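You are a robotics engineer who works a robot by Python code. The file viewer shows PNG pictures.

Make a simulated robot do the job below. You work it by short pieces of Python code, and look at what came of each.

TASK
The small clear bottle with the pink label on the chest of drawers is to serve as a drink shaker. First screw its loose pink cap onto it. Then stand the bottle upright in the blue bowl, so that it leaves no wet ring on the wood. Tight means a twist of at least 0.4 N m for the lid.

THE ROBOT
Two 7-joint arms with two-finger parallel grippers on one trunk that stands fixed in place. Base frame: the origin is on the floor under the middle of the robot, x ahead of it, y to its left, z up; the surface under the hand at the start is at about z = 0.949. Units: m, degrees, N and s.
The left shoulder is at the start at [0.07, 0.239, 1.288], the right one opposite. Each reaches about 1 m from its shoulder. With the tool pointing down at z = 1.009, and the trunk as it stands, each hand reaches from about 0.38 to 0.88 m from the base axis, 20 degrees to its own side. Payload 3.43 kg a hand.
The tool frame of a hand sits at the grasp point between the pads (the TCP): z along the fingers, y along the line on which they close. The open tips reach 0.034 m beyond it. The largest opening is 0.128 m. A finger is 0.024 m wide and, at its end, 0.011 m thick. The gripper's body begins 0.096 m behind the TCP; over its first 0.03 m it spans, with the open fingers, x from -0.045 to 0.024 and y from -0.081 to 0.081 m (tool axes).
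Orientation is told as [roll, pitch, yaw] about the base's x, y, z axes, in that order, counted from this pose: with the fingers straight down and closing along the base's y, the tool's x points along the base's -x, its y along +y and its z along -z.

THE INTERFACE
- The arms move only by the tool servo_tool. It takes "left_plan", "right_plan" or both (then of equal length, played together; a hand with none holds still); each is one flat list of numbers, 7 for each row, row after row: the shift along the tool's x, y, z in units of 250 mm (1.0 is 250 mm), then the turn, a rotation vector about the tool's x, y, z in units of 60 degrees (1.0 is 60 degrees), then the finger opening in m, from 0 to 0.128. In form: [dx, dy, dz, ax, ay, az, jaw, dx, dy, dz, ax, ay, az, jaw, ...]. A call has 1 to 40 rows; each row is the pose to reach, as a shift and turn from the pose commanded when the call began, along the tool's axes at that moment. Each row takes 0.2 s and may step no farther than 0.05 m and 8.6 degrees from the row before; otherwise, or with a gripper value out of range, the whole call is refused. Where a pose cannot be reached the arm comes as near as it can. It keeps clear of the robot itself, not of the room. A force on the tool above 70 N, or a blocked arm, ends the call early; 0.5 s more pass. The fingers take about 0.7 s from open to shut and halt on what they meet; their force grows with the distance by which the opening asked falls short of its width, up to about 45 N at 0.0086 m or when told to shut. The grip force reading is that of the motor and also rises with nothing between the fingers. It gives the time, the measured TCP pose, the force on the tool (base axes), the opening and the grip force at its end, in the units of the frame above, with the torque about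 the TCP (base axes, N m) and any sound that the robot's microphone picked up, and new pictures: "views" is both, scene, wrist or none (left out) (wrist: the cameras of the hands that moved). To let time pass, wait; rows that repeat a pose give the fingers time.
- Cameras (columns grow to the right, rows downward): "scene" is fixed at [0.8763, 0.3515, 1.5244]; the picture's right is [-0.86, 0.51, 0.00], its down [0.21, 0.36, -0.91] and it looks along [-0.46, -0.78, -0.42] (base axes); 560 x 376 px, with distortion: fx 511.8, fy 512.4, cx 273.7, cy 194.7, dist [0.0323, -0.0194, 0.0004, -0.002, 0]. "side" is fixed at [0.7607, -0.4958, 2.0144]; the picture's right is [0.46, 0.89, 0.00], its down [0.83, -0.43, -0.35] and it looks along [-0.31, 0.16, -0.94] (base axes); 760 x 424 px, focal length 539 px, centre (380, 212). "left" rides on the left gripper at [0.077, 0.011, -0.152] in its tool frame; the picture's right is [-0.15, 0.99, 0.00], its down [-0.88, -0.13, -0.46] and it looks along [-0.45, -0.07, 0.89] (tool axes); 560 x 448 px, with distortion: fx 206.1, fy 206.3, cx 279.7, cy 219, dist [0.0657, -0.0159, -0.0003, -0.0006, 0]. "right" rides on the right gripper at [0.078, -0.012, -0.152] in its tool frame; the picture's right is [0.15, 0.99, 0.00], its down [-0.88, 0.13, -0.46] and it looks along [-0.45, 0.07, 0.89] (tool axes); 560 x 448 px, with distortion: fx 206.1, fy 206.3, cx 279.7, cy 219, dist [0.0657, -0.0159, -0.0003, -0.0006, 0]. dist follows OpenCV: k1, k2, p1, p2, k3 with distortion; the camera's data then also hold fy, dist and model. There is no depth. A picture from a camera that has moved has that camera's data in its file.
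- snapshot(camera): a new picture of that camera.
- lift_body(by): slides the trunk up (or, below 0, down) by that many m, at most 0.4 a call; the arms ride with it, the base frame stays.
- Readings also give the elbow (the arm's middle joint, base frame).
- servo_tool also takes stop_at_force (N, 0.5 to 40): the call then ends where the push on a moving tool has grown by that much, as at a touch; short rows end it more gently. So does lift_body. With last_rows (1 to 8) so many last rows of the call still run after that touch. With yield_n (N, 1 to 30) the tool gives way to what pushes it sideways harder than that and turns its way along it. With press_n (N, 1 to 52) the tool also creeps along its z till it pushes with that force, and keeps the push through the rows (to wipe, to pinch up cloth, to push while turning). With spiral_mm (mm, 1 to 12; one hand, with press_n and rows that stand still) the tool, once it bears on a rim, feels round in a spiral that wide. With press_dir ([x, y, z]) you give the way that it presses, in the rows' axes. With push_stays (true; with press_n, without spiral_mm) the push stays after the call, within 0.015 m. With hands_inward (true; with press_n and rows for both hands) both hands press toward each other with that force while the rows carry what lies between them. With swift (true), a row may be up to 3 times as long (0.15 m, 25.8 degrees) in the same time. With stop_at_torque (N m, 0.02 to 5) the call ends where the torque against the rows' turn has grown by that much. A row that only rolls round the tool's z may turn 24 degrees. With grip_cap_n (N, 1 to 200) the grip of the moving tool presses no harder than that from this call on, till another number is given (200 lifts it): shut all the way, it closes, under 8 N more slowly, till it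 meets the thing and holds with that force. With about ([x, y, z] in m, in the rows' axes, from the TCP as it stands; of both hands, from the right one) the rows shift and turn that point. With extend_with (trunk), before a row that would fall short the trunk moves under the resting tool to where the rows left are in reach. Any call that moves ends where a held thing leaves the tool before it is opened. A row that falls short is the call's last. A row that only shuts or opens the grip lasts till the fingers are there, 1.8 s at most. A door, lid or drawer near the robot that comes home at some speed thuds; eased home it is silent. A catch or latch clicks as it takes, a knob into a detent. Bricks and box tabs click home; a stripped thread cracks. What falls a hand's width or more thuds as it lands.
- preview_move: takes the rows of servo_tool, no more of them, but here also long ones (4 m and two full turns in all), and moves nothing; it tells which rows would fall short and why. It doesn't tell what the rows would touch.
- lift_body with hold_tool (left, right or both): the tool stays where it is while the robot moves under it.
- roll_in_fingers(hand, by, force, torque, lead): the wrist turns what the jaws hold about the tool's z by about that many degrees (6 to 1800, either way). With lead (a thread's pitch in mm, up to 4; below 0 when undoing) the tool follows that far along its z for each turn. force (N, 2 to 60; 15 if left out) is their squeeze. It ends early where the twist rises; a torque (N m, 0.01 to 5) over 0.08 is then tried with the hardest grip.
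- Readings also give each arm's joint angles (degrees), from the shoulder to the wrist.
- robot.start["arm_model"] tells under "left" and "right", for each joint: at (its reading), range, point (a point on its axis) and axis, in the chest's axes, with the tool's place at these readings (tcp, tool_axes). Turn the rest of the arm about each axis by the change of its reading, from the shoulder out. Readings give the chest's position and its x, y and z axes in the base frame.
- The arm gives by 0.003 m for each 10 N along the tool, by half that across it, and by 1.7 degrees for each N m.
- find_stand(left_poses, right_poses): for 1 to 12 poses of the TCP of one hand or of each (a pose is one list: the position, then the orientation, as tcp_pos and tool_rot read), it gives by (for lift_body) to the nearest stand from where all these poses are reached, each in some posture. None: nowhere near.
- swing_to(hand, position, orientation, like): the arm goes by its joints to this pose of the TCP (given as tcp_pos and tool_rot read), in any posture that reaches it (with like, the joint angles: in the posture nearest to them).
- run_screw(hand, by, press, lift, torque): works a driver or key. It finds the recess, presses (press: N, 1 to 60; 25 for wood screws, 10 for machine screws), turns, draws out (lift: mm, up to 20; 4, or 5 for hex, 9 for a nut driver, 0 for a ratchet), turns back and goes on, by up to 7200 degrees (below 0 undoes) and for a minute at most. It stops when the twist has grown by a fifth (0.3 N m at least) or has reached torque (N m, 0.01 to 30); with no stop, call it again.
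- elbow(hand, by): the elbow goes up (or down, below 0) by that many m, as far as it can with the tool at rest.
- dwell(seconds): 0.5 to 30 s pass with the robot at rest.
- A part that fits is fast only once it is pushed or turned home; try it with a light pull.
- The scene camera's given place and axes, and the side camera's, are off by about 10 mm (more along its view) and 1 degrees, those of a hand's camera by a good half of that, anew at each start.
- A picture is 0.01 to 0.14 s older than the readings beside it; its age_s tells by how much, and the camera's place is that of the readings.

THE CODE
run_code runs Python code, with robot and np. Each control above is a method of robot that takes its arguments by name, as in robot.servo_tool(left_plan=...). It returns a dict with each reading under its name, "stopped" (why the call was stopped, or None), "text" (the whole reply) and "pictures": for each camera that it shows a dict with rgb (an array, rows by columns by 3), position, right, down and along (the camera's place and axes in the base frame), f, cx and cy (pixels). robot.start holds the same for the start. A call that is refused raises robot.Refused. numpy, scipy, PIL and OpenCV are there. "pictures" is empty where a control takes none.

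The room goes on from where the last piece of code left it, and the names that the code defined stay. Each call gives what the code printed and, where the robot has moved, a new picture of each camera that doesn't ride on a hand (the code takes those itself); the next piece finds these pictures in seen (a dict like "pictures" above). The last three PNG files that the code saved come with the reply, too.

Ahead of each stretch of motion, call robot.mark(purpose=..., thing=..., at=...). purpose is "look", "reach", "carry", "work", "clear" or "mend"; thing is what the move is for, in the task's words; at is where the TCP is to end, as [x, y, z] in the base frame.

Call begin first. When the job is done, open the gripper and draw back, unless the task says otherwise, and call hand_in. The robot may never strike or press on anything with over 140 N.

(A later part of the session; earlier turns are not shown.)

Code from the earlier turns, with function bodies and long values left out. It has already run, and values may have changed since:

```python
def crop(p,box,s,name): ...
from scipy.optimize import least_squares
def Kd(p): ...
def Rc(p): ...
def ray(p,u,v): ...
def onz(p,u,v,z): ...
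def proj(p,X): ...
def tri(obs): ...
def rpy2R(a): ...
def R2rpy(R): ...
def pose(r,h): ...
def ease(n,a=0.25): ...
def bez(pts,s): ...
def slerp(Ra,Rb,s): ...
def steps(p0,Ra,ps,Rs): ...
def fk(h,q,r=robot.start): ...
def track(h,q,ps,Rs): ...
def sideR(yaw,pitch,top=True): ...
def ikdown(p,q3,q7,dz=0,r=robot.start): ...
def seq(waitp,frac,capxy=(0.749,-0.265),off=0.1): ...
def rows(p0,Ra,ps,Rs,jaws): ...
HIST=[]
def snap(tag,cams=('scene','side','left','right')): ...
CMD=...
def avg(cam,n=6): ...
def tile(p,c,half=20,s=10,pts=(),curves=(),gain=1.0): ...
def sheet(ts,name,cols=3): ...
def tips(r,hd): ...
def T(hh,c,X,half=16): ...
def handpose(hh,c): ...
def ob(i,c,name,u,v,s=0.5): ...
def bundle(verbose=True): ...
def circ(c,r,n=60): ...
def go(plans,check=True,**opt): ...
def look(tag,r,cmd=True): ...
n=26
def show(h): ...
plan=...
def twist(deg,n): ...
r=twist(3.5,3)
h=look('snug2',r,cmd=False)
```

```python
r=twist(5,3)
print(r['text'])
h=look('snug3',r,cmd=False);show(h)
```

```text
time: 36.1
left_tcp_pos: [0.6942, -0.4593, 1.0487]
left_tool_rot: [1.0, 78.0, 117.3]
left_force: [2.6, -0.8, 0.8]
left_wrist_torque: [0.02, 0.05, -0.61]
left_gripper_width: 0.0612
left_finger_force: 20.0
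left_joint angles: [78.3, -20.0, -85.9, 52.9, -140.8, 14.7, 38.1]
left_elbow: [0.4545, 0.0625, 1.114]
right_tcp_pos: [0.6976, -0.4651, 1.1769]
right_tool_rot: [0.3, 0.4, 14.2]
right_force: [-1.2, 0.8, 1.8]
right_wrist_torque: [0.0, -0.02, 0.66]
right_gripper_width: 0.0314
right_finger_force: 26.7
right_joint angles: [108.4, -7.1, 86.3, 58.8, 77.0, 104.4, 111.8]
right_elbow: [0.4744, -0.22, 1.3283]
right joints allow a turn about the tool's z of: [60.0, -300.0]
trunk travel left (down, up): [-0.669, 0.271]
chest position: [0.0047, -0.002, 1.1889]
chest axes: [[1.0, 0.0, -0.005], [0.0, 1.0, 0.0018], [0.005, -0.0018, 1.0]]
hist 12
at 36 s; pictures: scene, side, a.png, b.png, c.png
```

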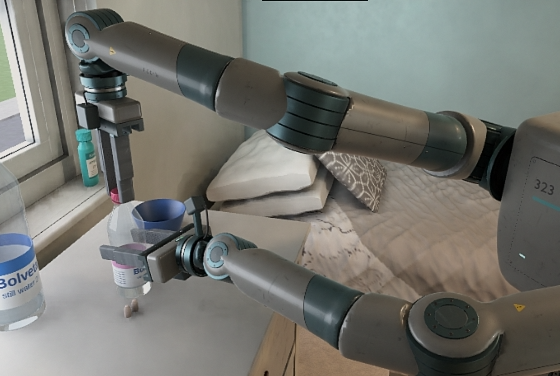

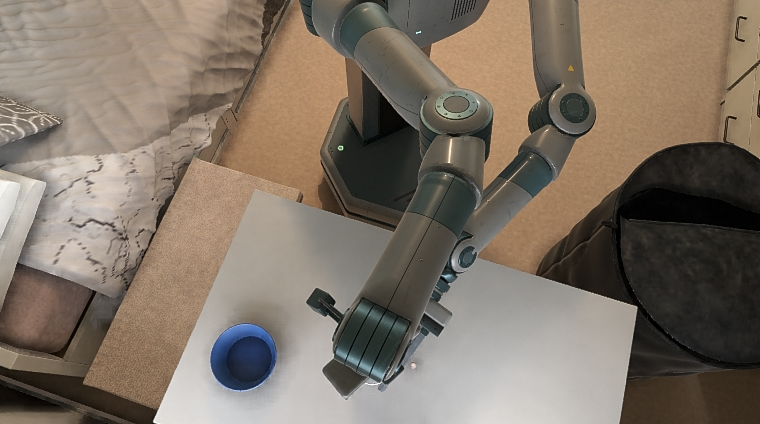

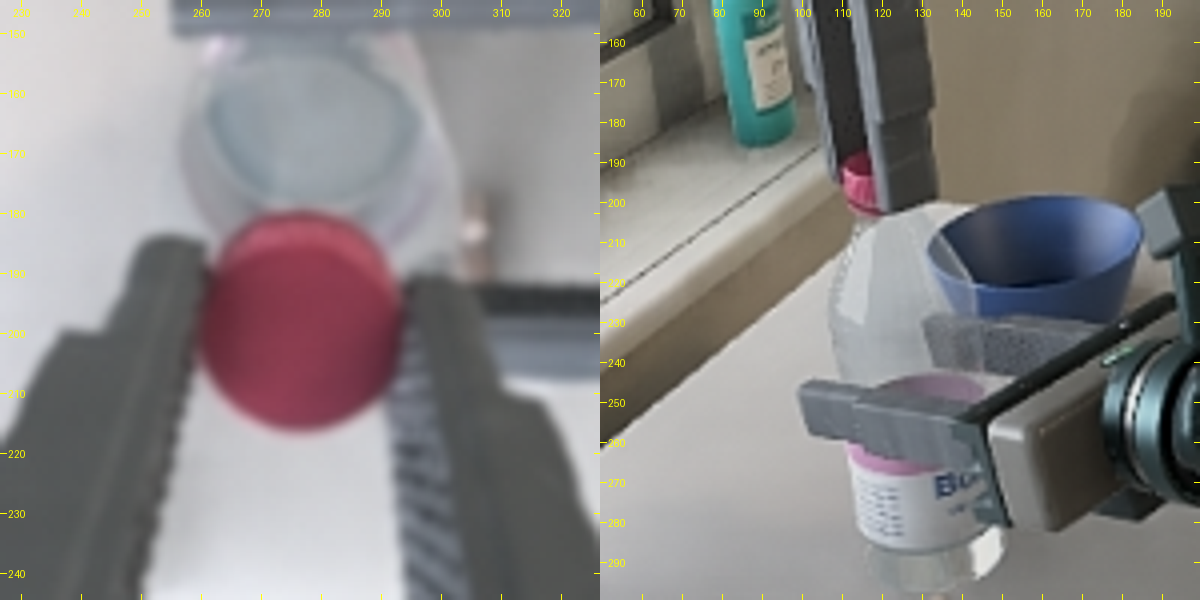

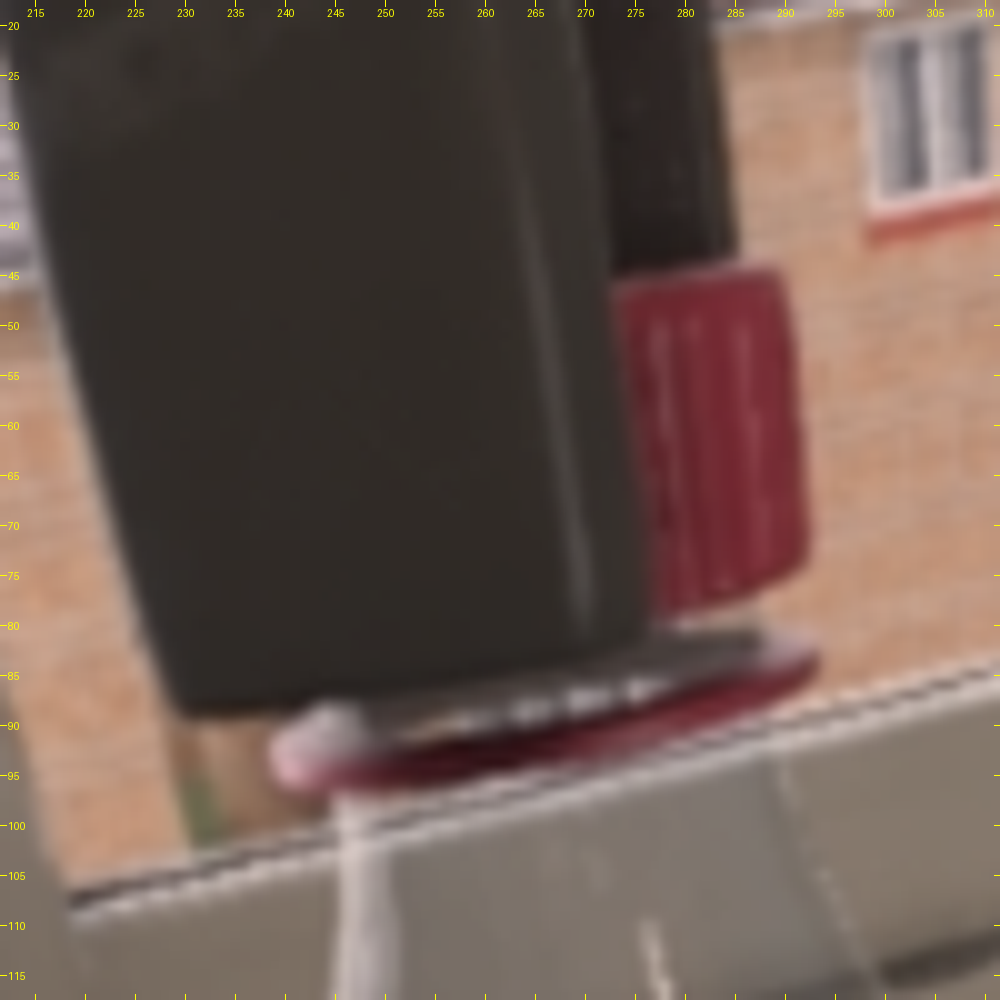

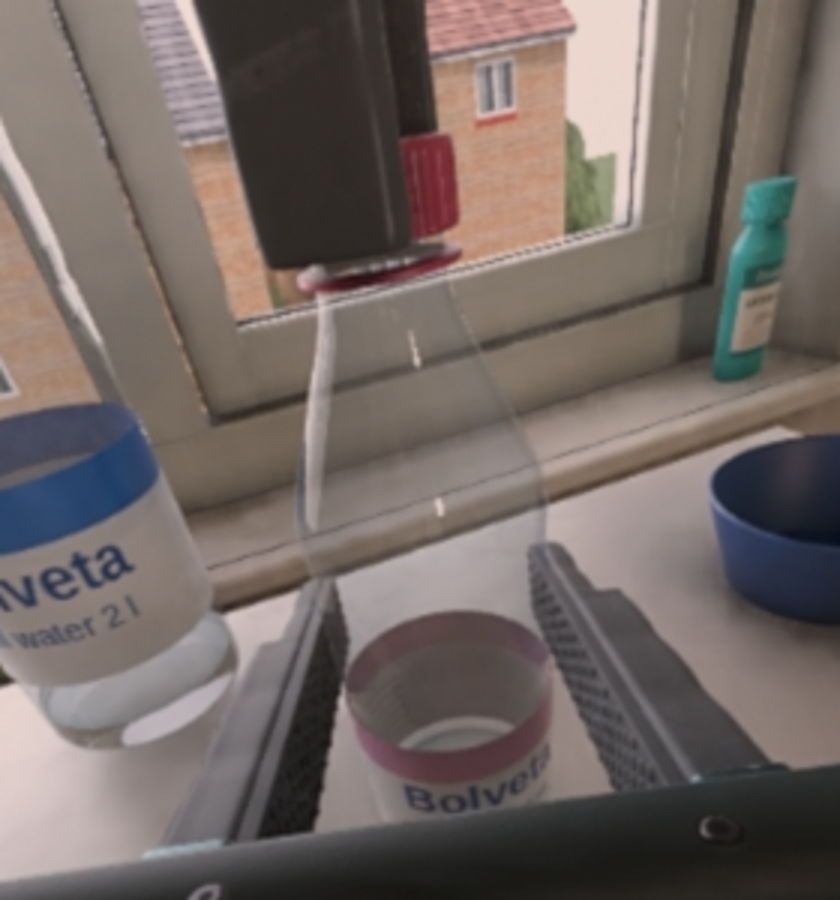

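```python
HS=HIST[:];del HIST[8:]
pt,hand,cam=bundle(False)
qs=[cam(4,'side'),cam(1,'scene'),cam(5,'left'),cam(0,'right')]
rim=[[(190+81/4,290+280/4),(190+347/4,290+258/4),(190+225/4,290+131/4),(190+203/4,290+407/4)],
     [(527/4,150+250/4),(743/4,150+232/4),(660/4,150+196/4),(612/4,150+287/4)],
     [(764/2,330/2),(979/2,335/2),(860/2,292/2),(885/2,371/2)],
     [(200+141/5,140+265/5),(200+363/5,140+275/5),(200+245/5,140+166/5),(200+255/5,140+376/5)]]
def f(x):
    res=[]
    for q,uvs in zip(qs,rim):
        c=proj(q,circ(x[:3],x[3],1440))
        for uv in uvs: res.append(np.linalg.norm(c-(np.array(uv)-.5),axis=1).min())
    return res
so=least_squares(f,[0.572,-0.665,1.0,0.06],diff_step=1e-4);print(so.x,np.round(so.fun,1))
BW=so.x
print('floor',onz(qs[0],190+238/4-.5,290+276/4-.5,0.953),onz(qs[0],190+148/4-.5,290+280/4-.5,0.953))
sheet([tile(q,proj(q,BW[:3])[0],60,5,curves=[proj(q,circ(BW[:3],BW[3],120)),proj(q,circ([BW[0],BW[1],0.952],0.0315,90))]) for q in qs],'a.png',2)
HIST[:]=HS
```

```text
[ 0.5778 -0.6667  0.9982  0.059 ] [0.3 0.7 0.6 1.1 0.7 1.2 0.1 0.5 0.3 0.8 0.3 0.8 0.4 0.3 0.6 0.5]
floor [ 0.5797 -0.6662  0.953 ] [ 0.5625 -0.7048  0.953 ]
at 36 s; pictures: a.png
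```

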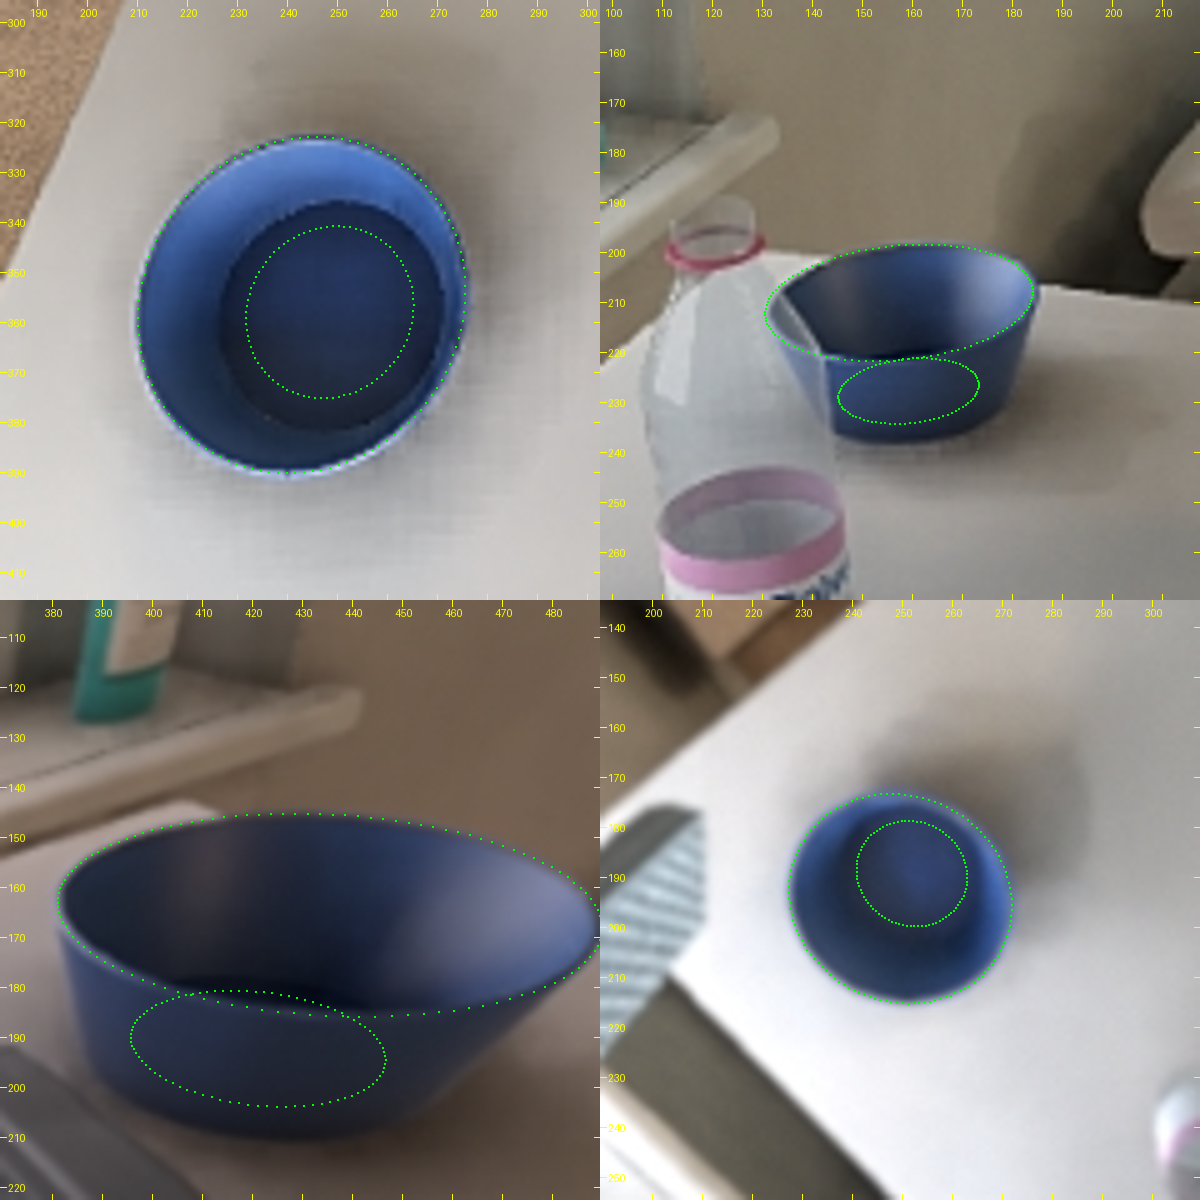

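```python
p0,Ra=CMD['left']
g=p0-Ra[:,2]*0.16
robot.mark(purpose='clear',thing='small clear bottle with the pink label',at=list(g))
s=ease(7,0.3)
r=go({'left':([p0]+list(bez([p0,g],s)),[Ra]*8,[0.1]*8)})
print(r['text'])
CMD['right']=pose(r,'right')
p0,Ra=CMD['right'];Z0=p0[2]
g=np.r_[np.array([0.5785,-0.6665])-(Ra@[0.001,0,0])[:2],Z0+0.06]
n=14;s=ease(n,0.3)
ps=bez([p0,p0+[0,0,0.09],g+[0.02,0.035,0.035],g],s)
print(steps(p0,Ra,ps,[Ra]*n),[(round(float(np.linalg.norm(p[:2]-g[:2])),3),round(float(p[2]-Z0),3)) for p in ps])
robot.mark(purpose='carry',thing='small clear bottle with the pink label',at=[g[0],g[1],Z0+0.004])
r=go({'right':(ps,[Ra]*n,[0.0]*n)})
print(r['text'])
h=look('overbowl',r)
sheet([tile(h['scene'],(158,175),75,5),tile(h['right'],(277,180),62,6)],'a.png',2);crop(h['left'],(250,0,530,280),3,'b.png')
```

```text
time: 39.5
left_tcp_pos: [0.6218, -0.3181, 1.0816]
left_tool_rot: [1.1, 77.9, 118.5]
left_force: [0.6, -0.6, -1.2]
left_wrist_torque: [0.02, -0.02, -0.01]
left_gripper_width: 0.1002
left_finger_force: 0.0
left_joint angles: [71.0, 1.0, -75.5, 95.7, -154.5, 38.3, 45.5]
left_elbow: [0.4809, 0.2142, 1.0567]
right_tcp_pos: [0.6974, -0.4649, 1.1769]
right_tool_rot: [0.1, 0.3, 13.1]
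right_force: [0.6, 0.6, 0.9]
right_wrist_torque: [0.05, -0.03, -0.01]
right_gripper_width: 0.0313
right_finger_force: 26.3
right_joint angles: [108.4, -7.0, 86.2, 58.8, 77.1, 104.4, 112.9]
right_elbow: [0.4763, -0.2211, 1.3272]
left joints allow a turn about the tool's z of: [240.0, -100.0]
trunk travel left (down, up): [-0.669, 0.271]
chest position: [0.006, -0.0006, 1.1877]
chest axes: [[1.0, 0.0, -0.0048], [0.0, 1.0, 0.001], [0.0048, -0.001, 1.0]]
(np.float64(0.028006045207848537), np.float64(0.0)) [(0.233, 0.003), (0.232, 0.013), (0.226, 0.029), (0.211, 0.046), (0.187, 0.061), (0.161, 0.071), (0.133, 0.077), (0.106, 0.08), (0.078, 0.08), (0.05, 0.078), (0.027, 0.073), (0.011, 0.067), (0.003, 0.062), (0.0, 0.06)]
time: 42.7
left_tcp_pos: [0.6224, -0.3191, 1.0814]
left_tool_rot: [1.1, 77.9, 118.5]
left_force: [-0.6, 0.0, -0.7]
left_wrist_torque: [-0.02, -0.01, 0.02]
left_gripper_width: 0.1002
left_finger_force: 0.1
left_joint angles: [70.9, 1.0, -75.5, 95.6, -154.6, 38.1, 45.5]
left_elbow: [0.4792, 0.2141, 1.0572]
right_tcp_pos: [0.5802, -0.6653, 1.2368]
right_tool_rot: [-0.3, 0.1, 13.1]
right_force: [0.8, 0.4, -1.9]
right_wrist_torque: [-0.01, 0.03, 0.02]
right_gripper_width: 0.0313
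right_finger_force: 26.7
right_joint angles: [118.8, 13.3, 88.0, 51.9, 64.6, 102.7, 98.2]
right_elbow: [0.4274, -0.3704, 1.3865]
right joints allow a turn about the tool's z of: [70.0, -290.0]
trunk travel left (down, up): [-0.669, 0.271]
chest position: [0.0061, -0.001, 1.1891]
chest axes: [[1.0, 0.0, -0.0046], [0.0, 1.0, 0.002], [0.0046, -0.002, 1.0]]
hist 13
at 43 s; pictures: scene, side, a.png, b.png
```

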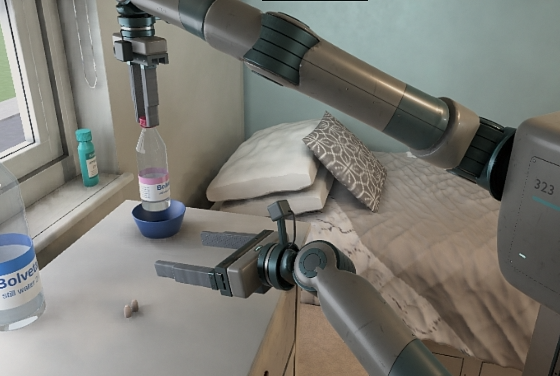

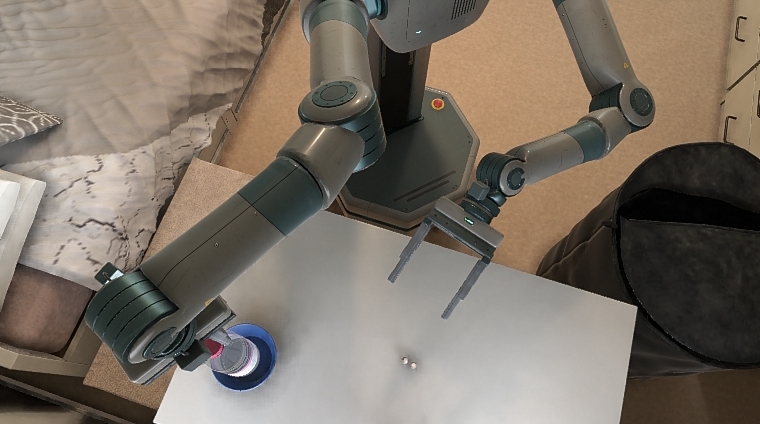

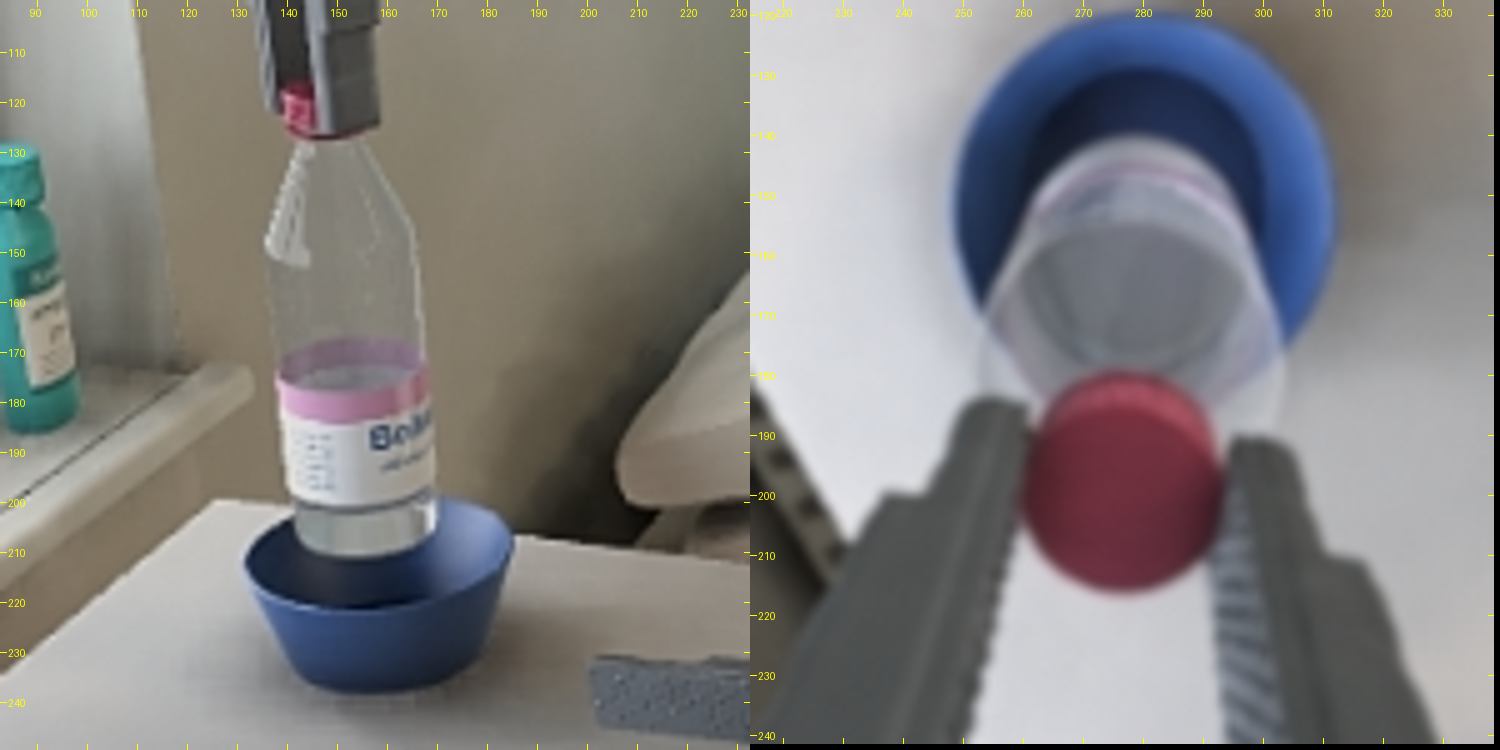

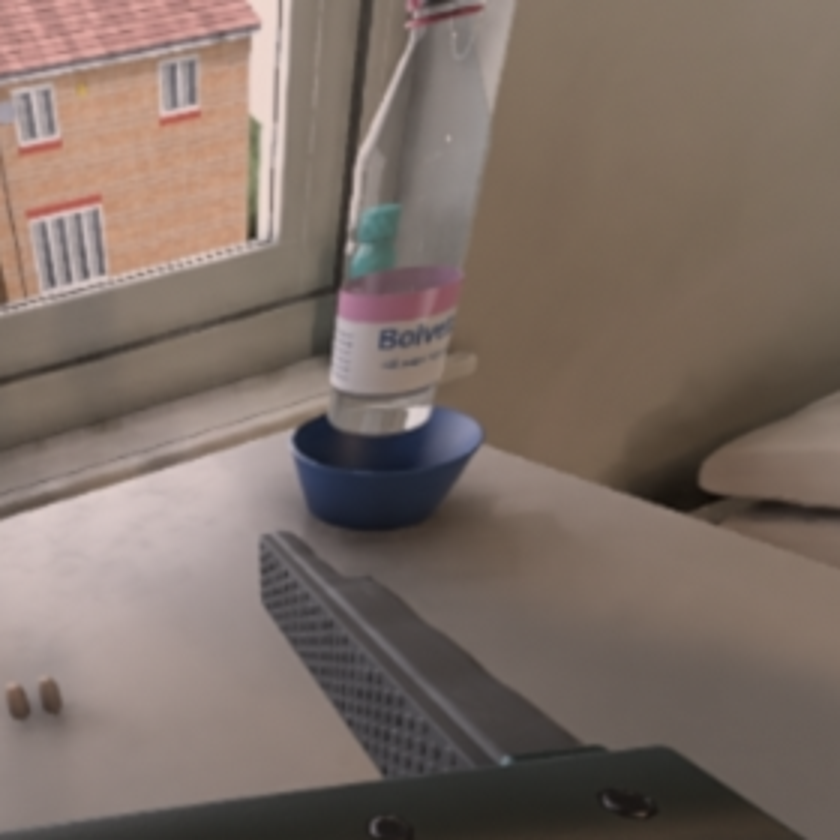

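```python
p0,Ra=CMD['right']
n=13
ps=[p0+[-0.003*min(1,k/4),0,-0.005*k] for k in range(1,n+1)]
robot.mark(purpose='carry',thing='small clear bottle with the pink label',at=[ps[-1][0],ps[-1][1],Z0+0.004])
r=go({'right':(ps,[Ra]*n,[0.0]*n)},stop_at_force=3)
print(r['text'],Z0)
h=look('inbowl',r,cmd=False)
sheet([tile(h['scene'],(158,185),75,5),tile(h['right'],(277,180),62,6)],'a.png',2);crop(h['left'],(250,0,530,280),3,'b.png')
```

```text
time: 45.9
left_tcp_pos: [0.6224, -0.3195, 1.0811]
left_tool_rot: [1.1, 77.9, 118.5]
left_force: [0.0, -0.3, 0.6]
left_wrist_torque: [0.03, 0.01, 0.01]
left_gripper_width: 0.1002
left_finger_force: 0.0
left_joint angles: [70.9, 1.0, -75.5, 95.6, -154.6, 38.1, 45.5]
left_elbow: [0.4792, 0.2141, 1.0572]
right_tcp_pos: [0.5761, -0.6661, 1.1814]
right_tool_rot: [-0.2, 0.1, 13.1]
right_force: [-0.6, 0.4, -0.5]
right_wrist_torque: [0.02, 0.0, 0.02]
right_gripper_width: 0.0313
right_finger_force: 26.0
right_joint angles: [115.2, 11.1, 90.7, 60.5, 65.7, 96.9, 93.9]
right_elbow: [0.4473, -0.3519, 1.3657]
right joints allow a turn about the tool's z of: [80.0, -290.0]
trunk travel left (down, up): [-0.67, 0.27]
chest position: [0.0062, -0.001, 1.1891]
chest axes: [[1.0, 0.0, -0.0047], [0.0, 1.0, 0.002], [0.0047, -0.002, 1.0]]
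stopped in row 13 (right hand): the force on the tool changed by as much as was asked; the commanded pose now lies on the row's line, as far along as the tool got 1.1769
hist 14
at 46 s; pictures: scene, side, a.png, b.png
```

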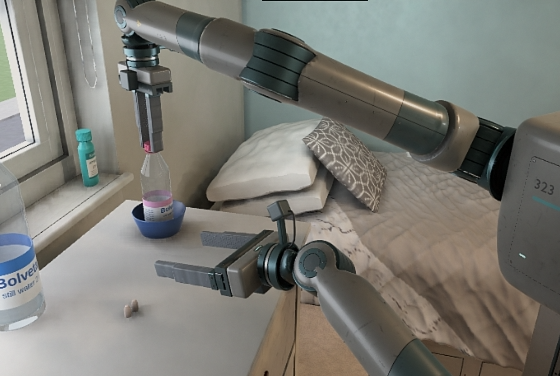

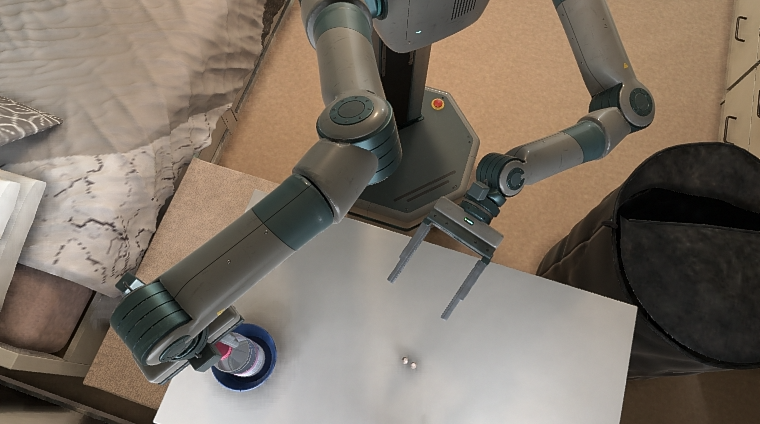

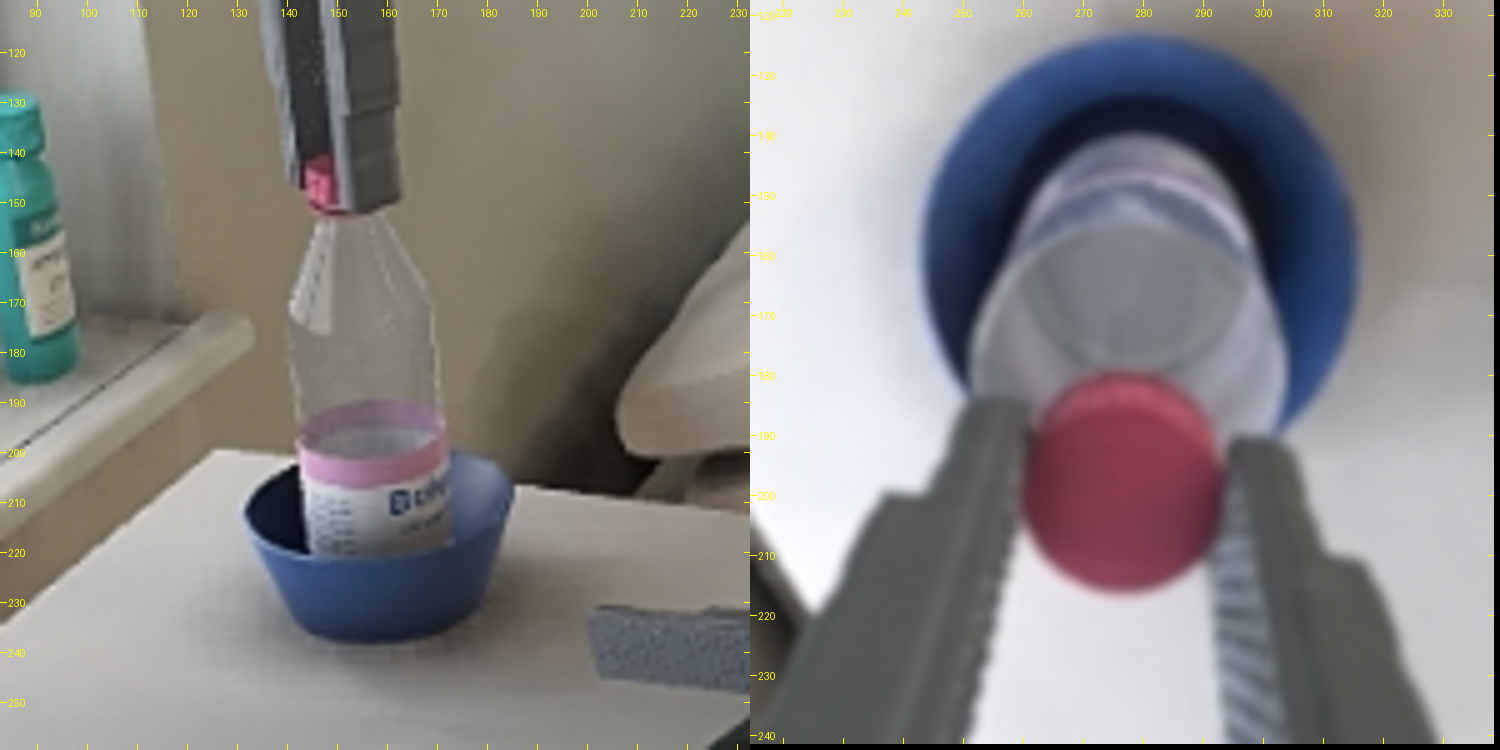

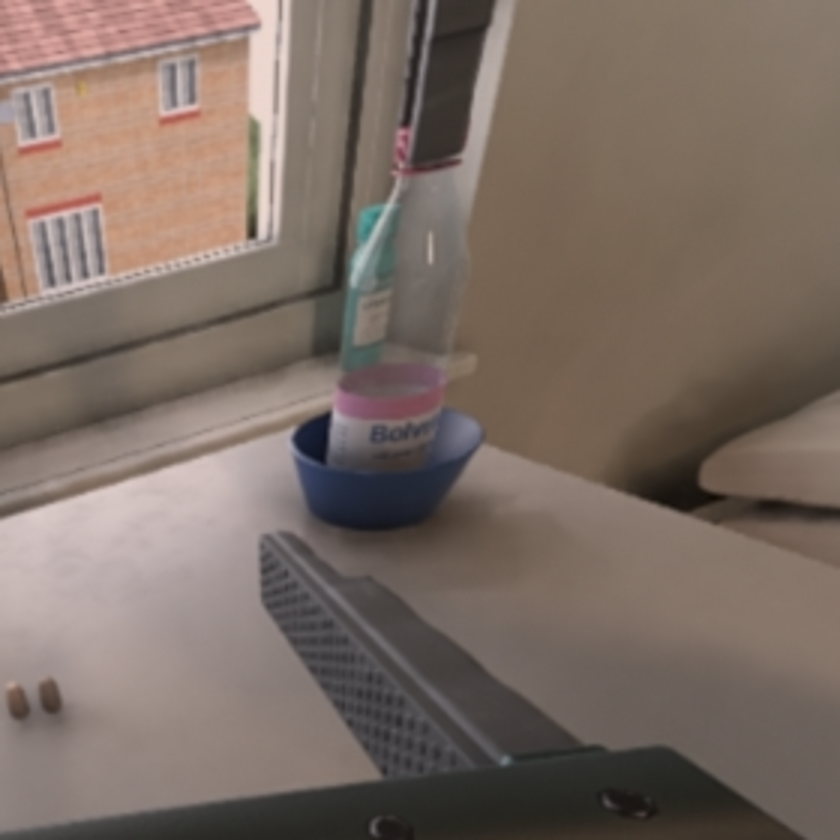

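```python
p0,Ra=CMD['right']
g=p0+[-0.075,0.05,0.085]
robot.mark(purpose='clear',thing='small clear bottle with the pink label',at=list(g))
s=ease(7,0.3)
r=go({'right':([p0]+list(bez([p0,p0+[0,0,0.07],g],s)),[Ra]*8,[0.08]*8)})
print(r['text'])
h=look('end',r)
sheet([tile(h['scene'],(158,185),60,6),tile(h['side'],(240,355),50,7)],'a.png',2)
sheet([tile(h['left'],(392,52),22,16),tile(h['left'],(385,105),90,4)],'b.png',2);crop(h['right'],(140,100,420,330),3,'c.png')
```

```text
time: 48.2
left_tcp_pos: [0.6224, -0.3193, 1.0813]
left_tool_rot: [1.1, 77.9, 118.5]
left_force: [-0.7, 0.1, -0.1]
left_wrist_torque: [-0.01, -0.01, -0.02]
left_gripper_width: 0.1002
left_finger_force: 0.1
left_joint angles: [70.9, 0.9, -75.5, 95.5, -154.5, 38.1, 45.5]
left_elbow: [0.4792, 0.2141, 1.0572]
right_tcp_pos: [0.502, -0.6152, 1.2659]
right_tool_rot: [-0.2, 0.0, 13.1]
right_force: [0.5, -0.2, -0.3]
right_wrist_torque: [0.02, -0.01, 0.01]
right_gripper_width: 0.0805
right_finger_force: 0.1
right_joint angles: [122.7, 2.6, 84.1, 75.3, 59.1, 101.1, 84.1]
right_elbow: [0.4283, -0.2928, 1.4202]
right joints allow a turn about the tool's z of: [90.0, -300.0]
trunk travel left (down, up): [-0.67, 0.27]
chest position: [0.0058, -0.0005, 1.1892]
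chest axes: [[1.0, 0.0, -0.0044], [0.0, 1.0, 0.0016], [0.0044, -0.0016, 1.0]]
hist 15
at 48 s; pictures: scene, side, a.png, b.png, c.png
```

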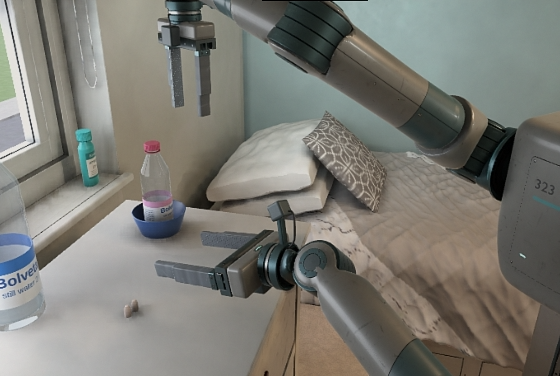

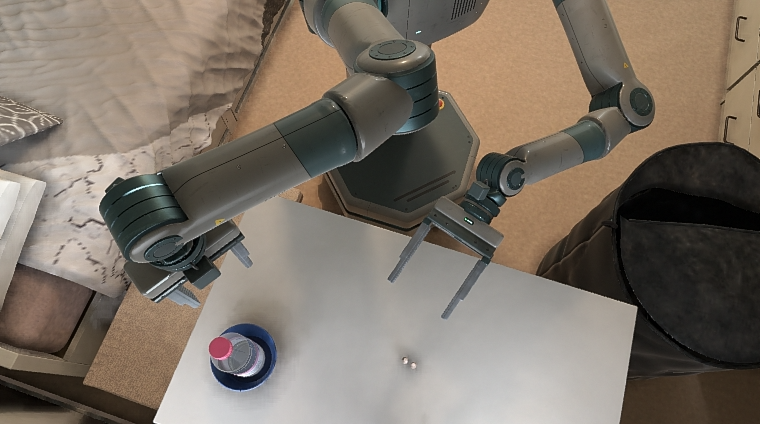

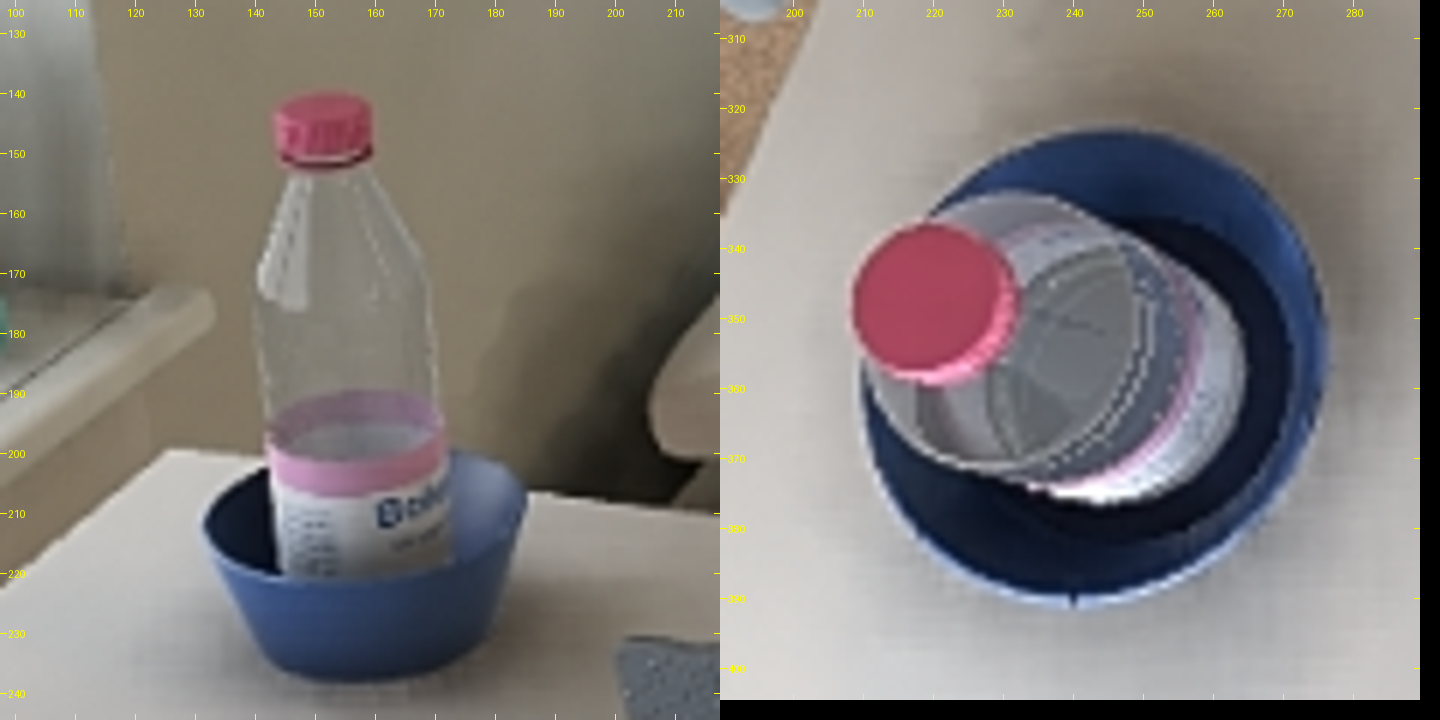

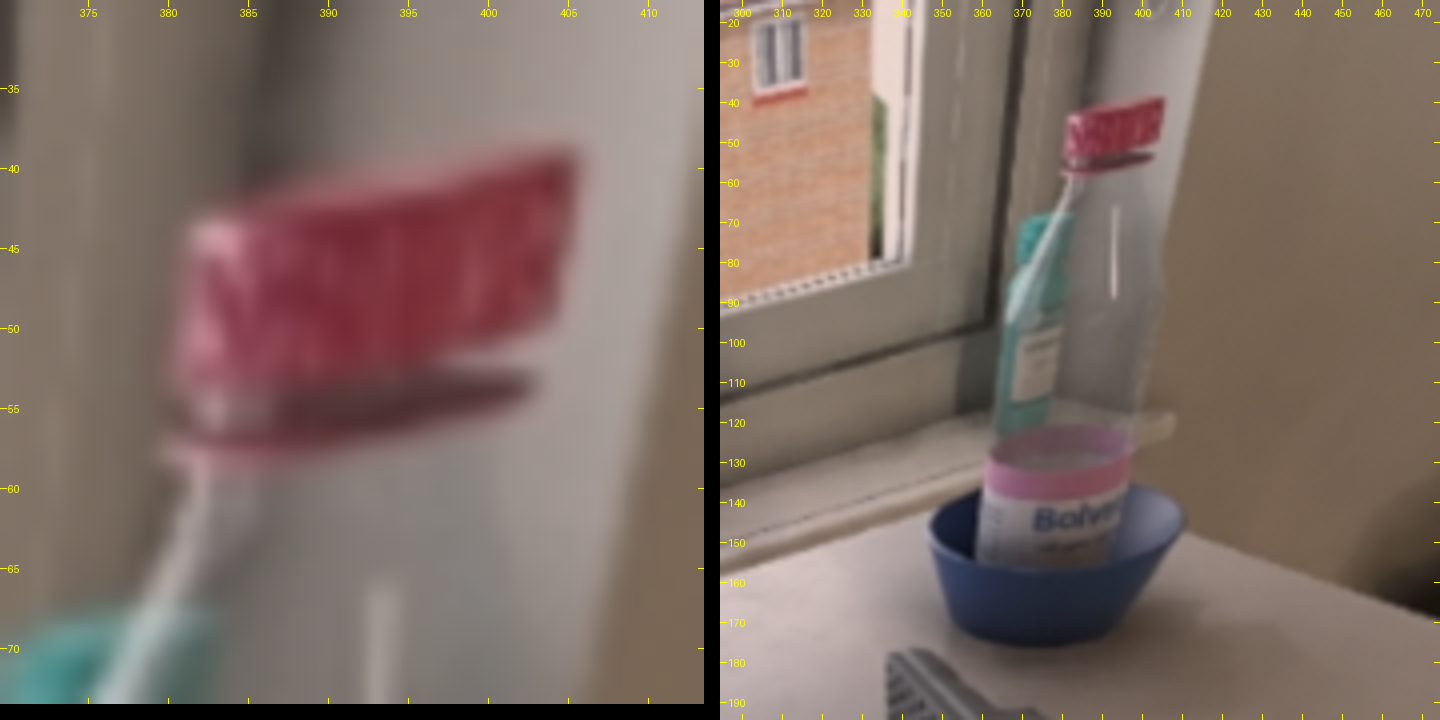

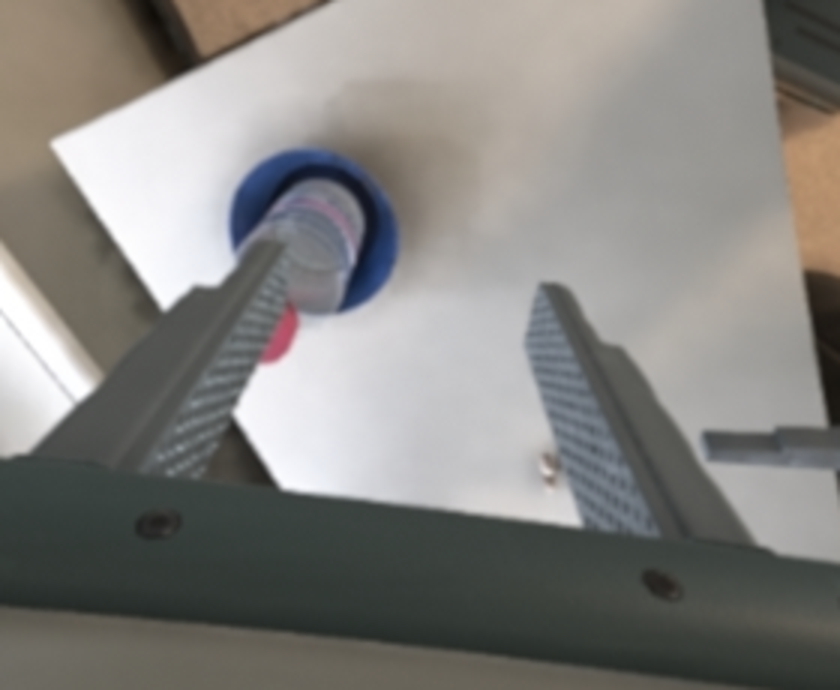

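Request:
hand_in()

```text
Handed in.
```

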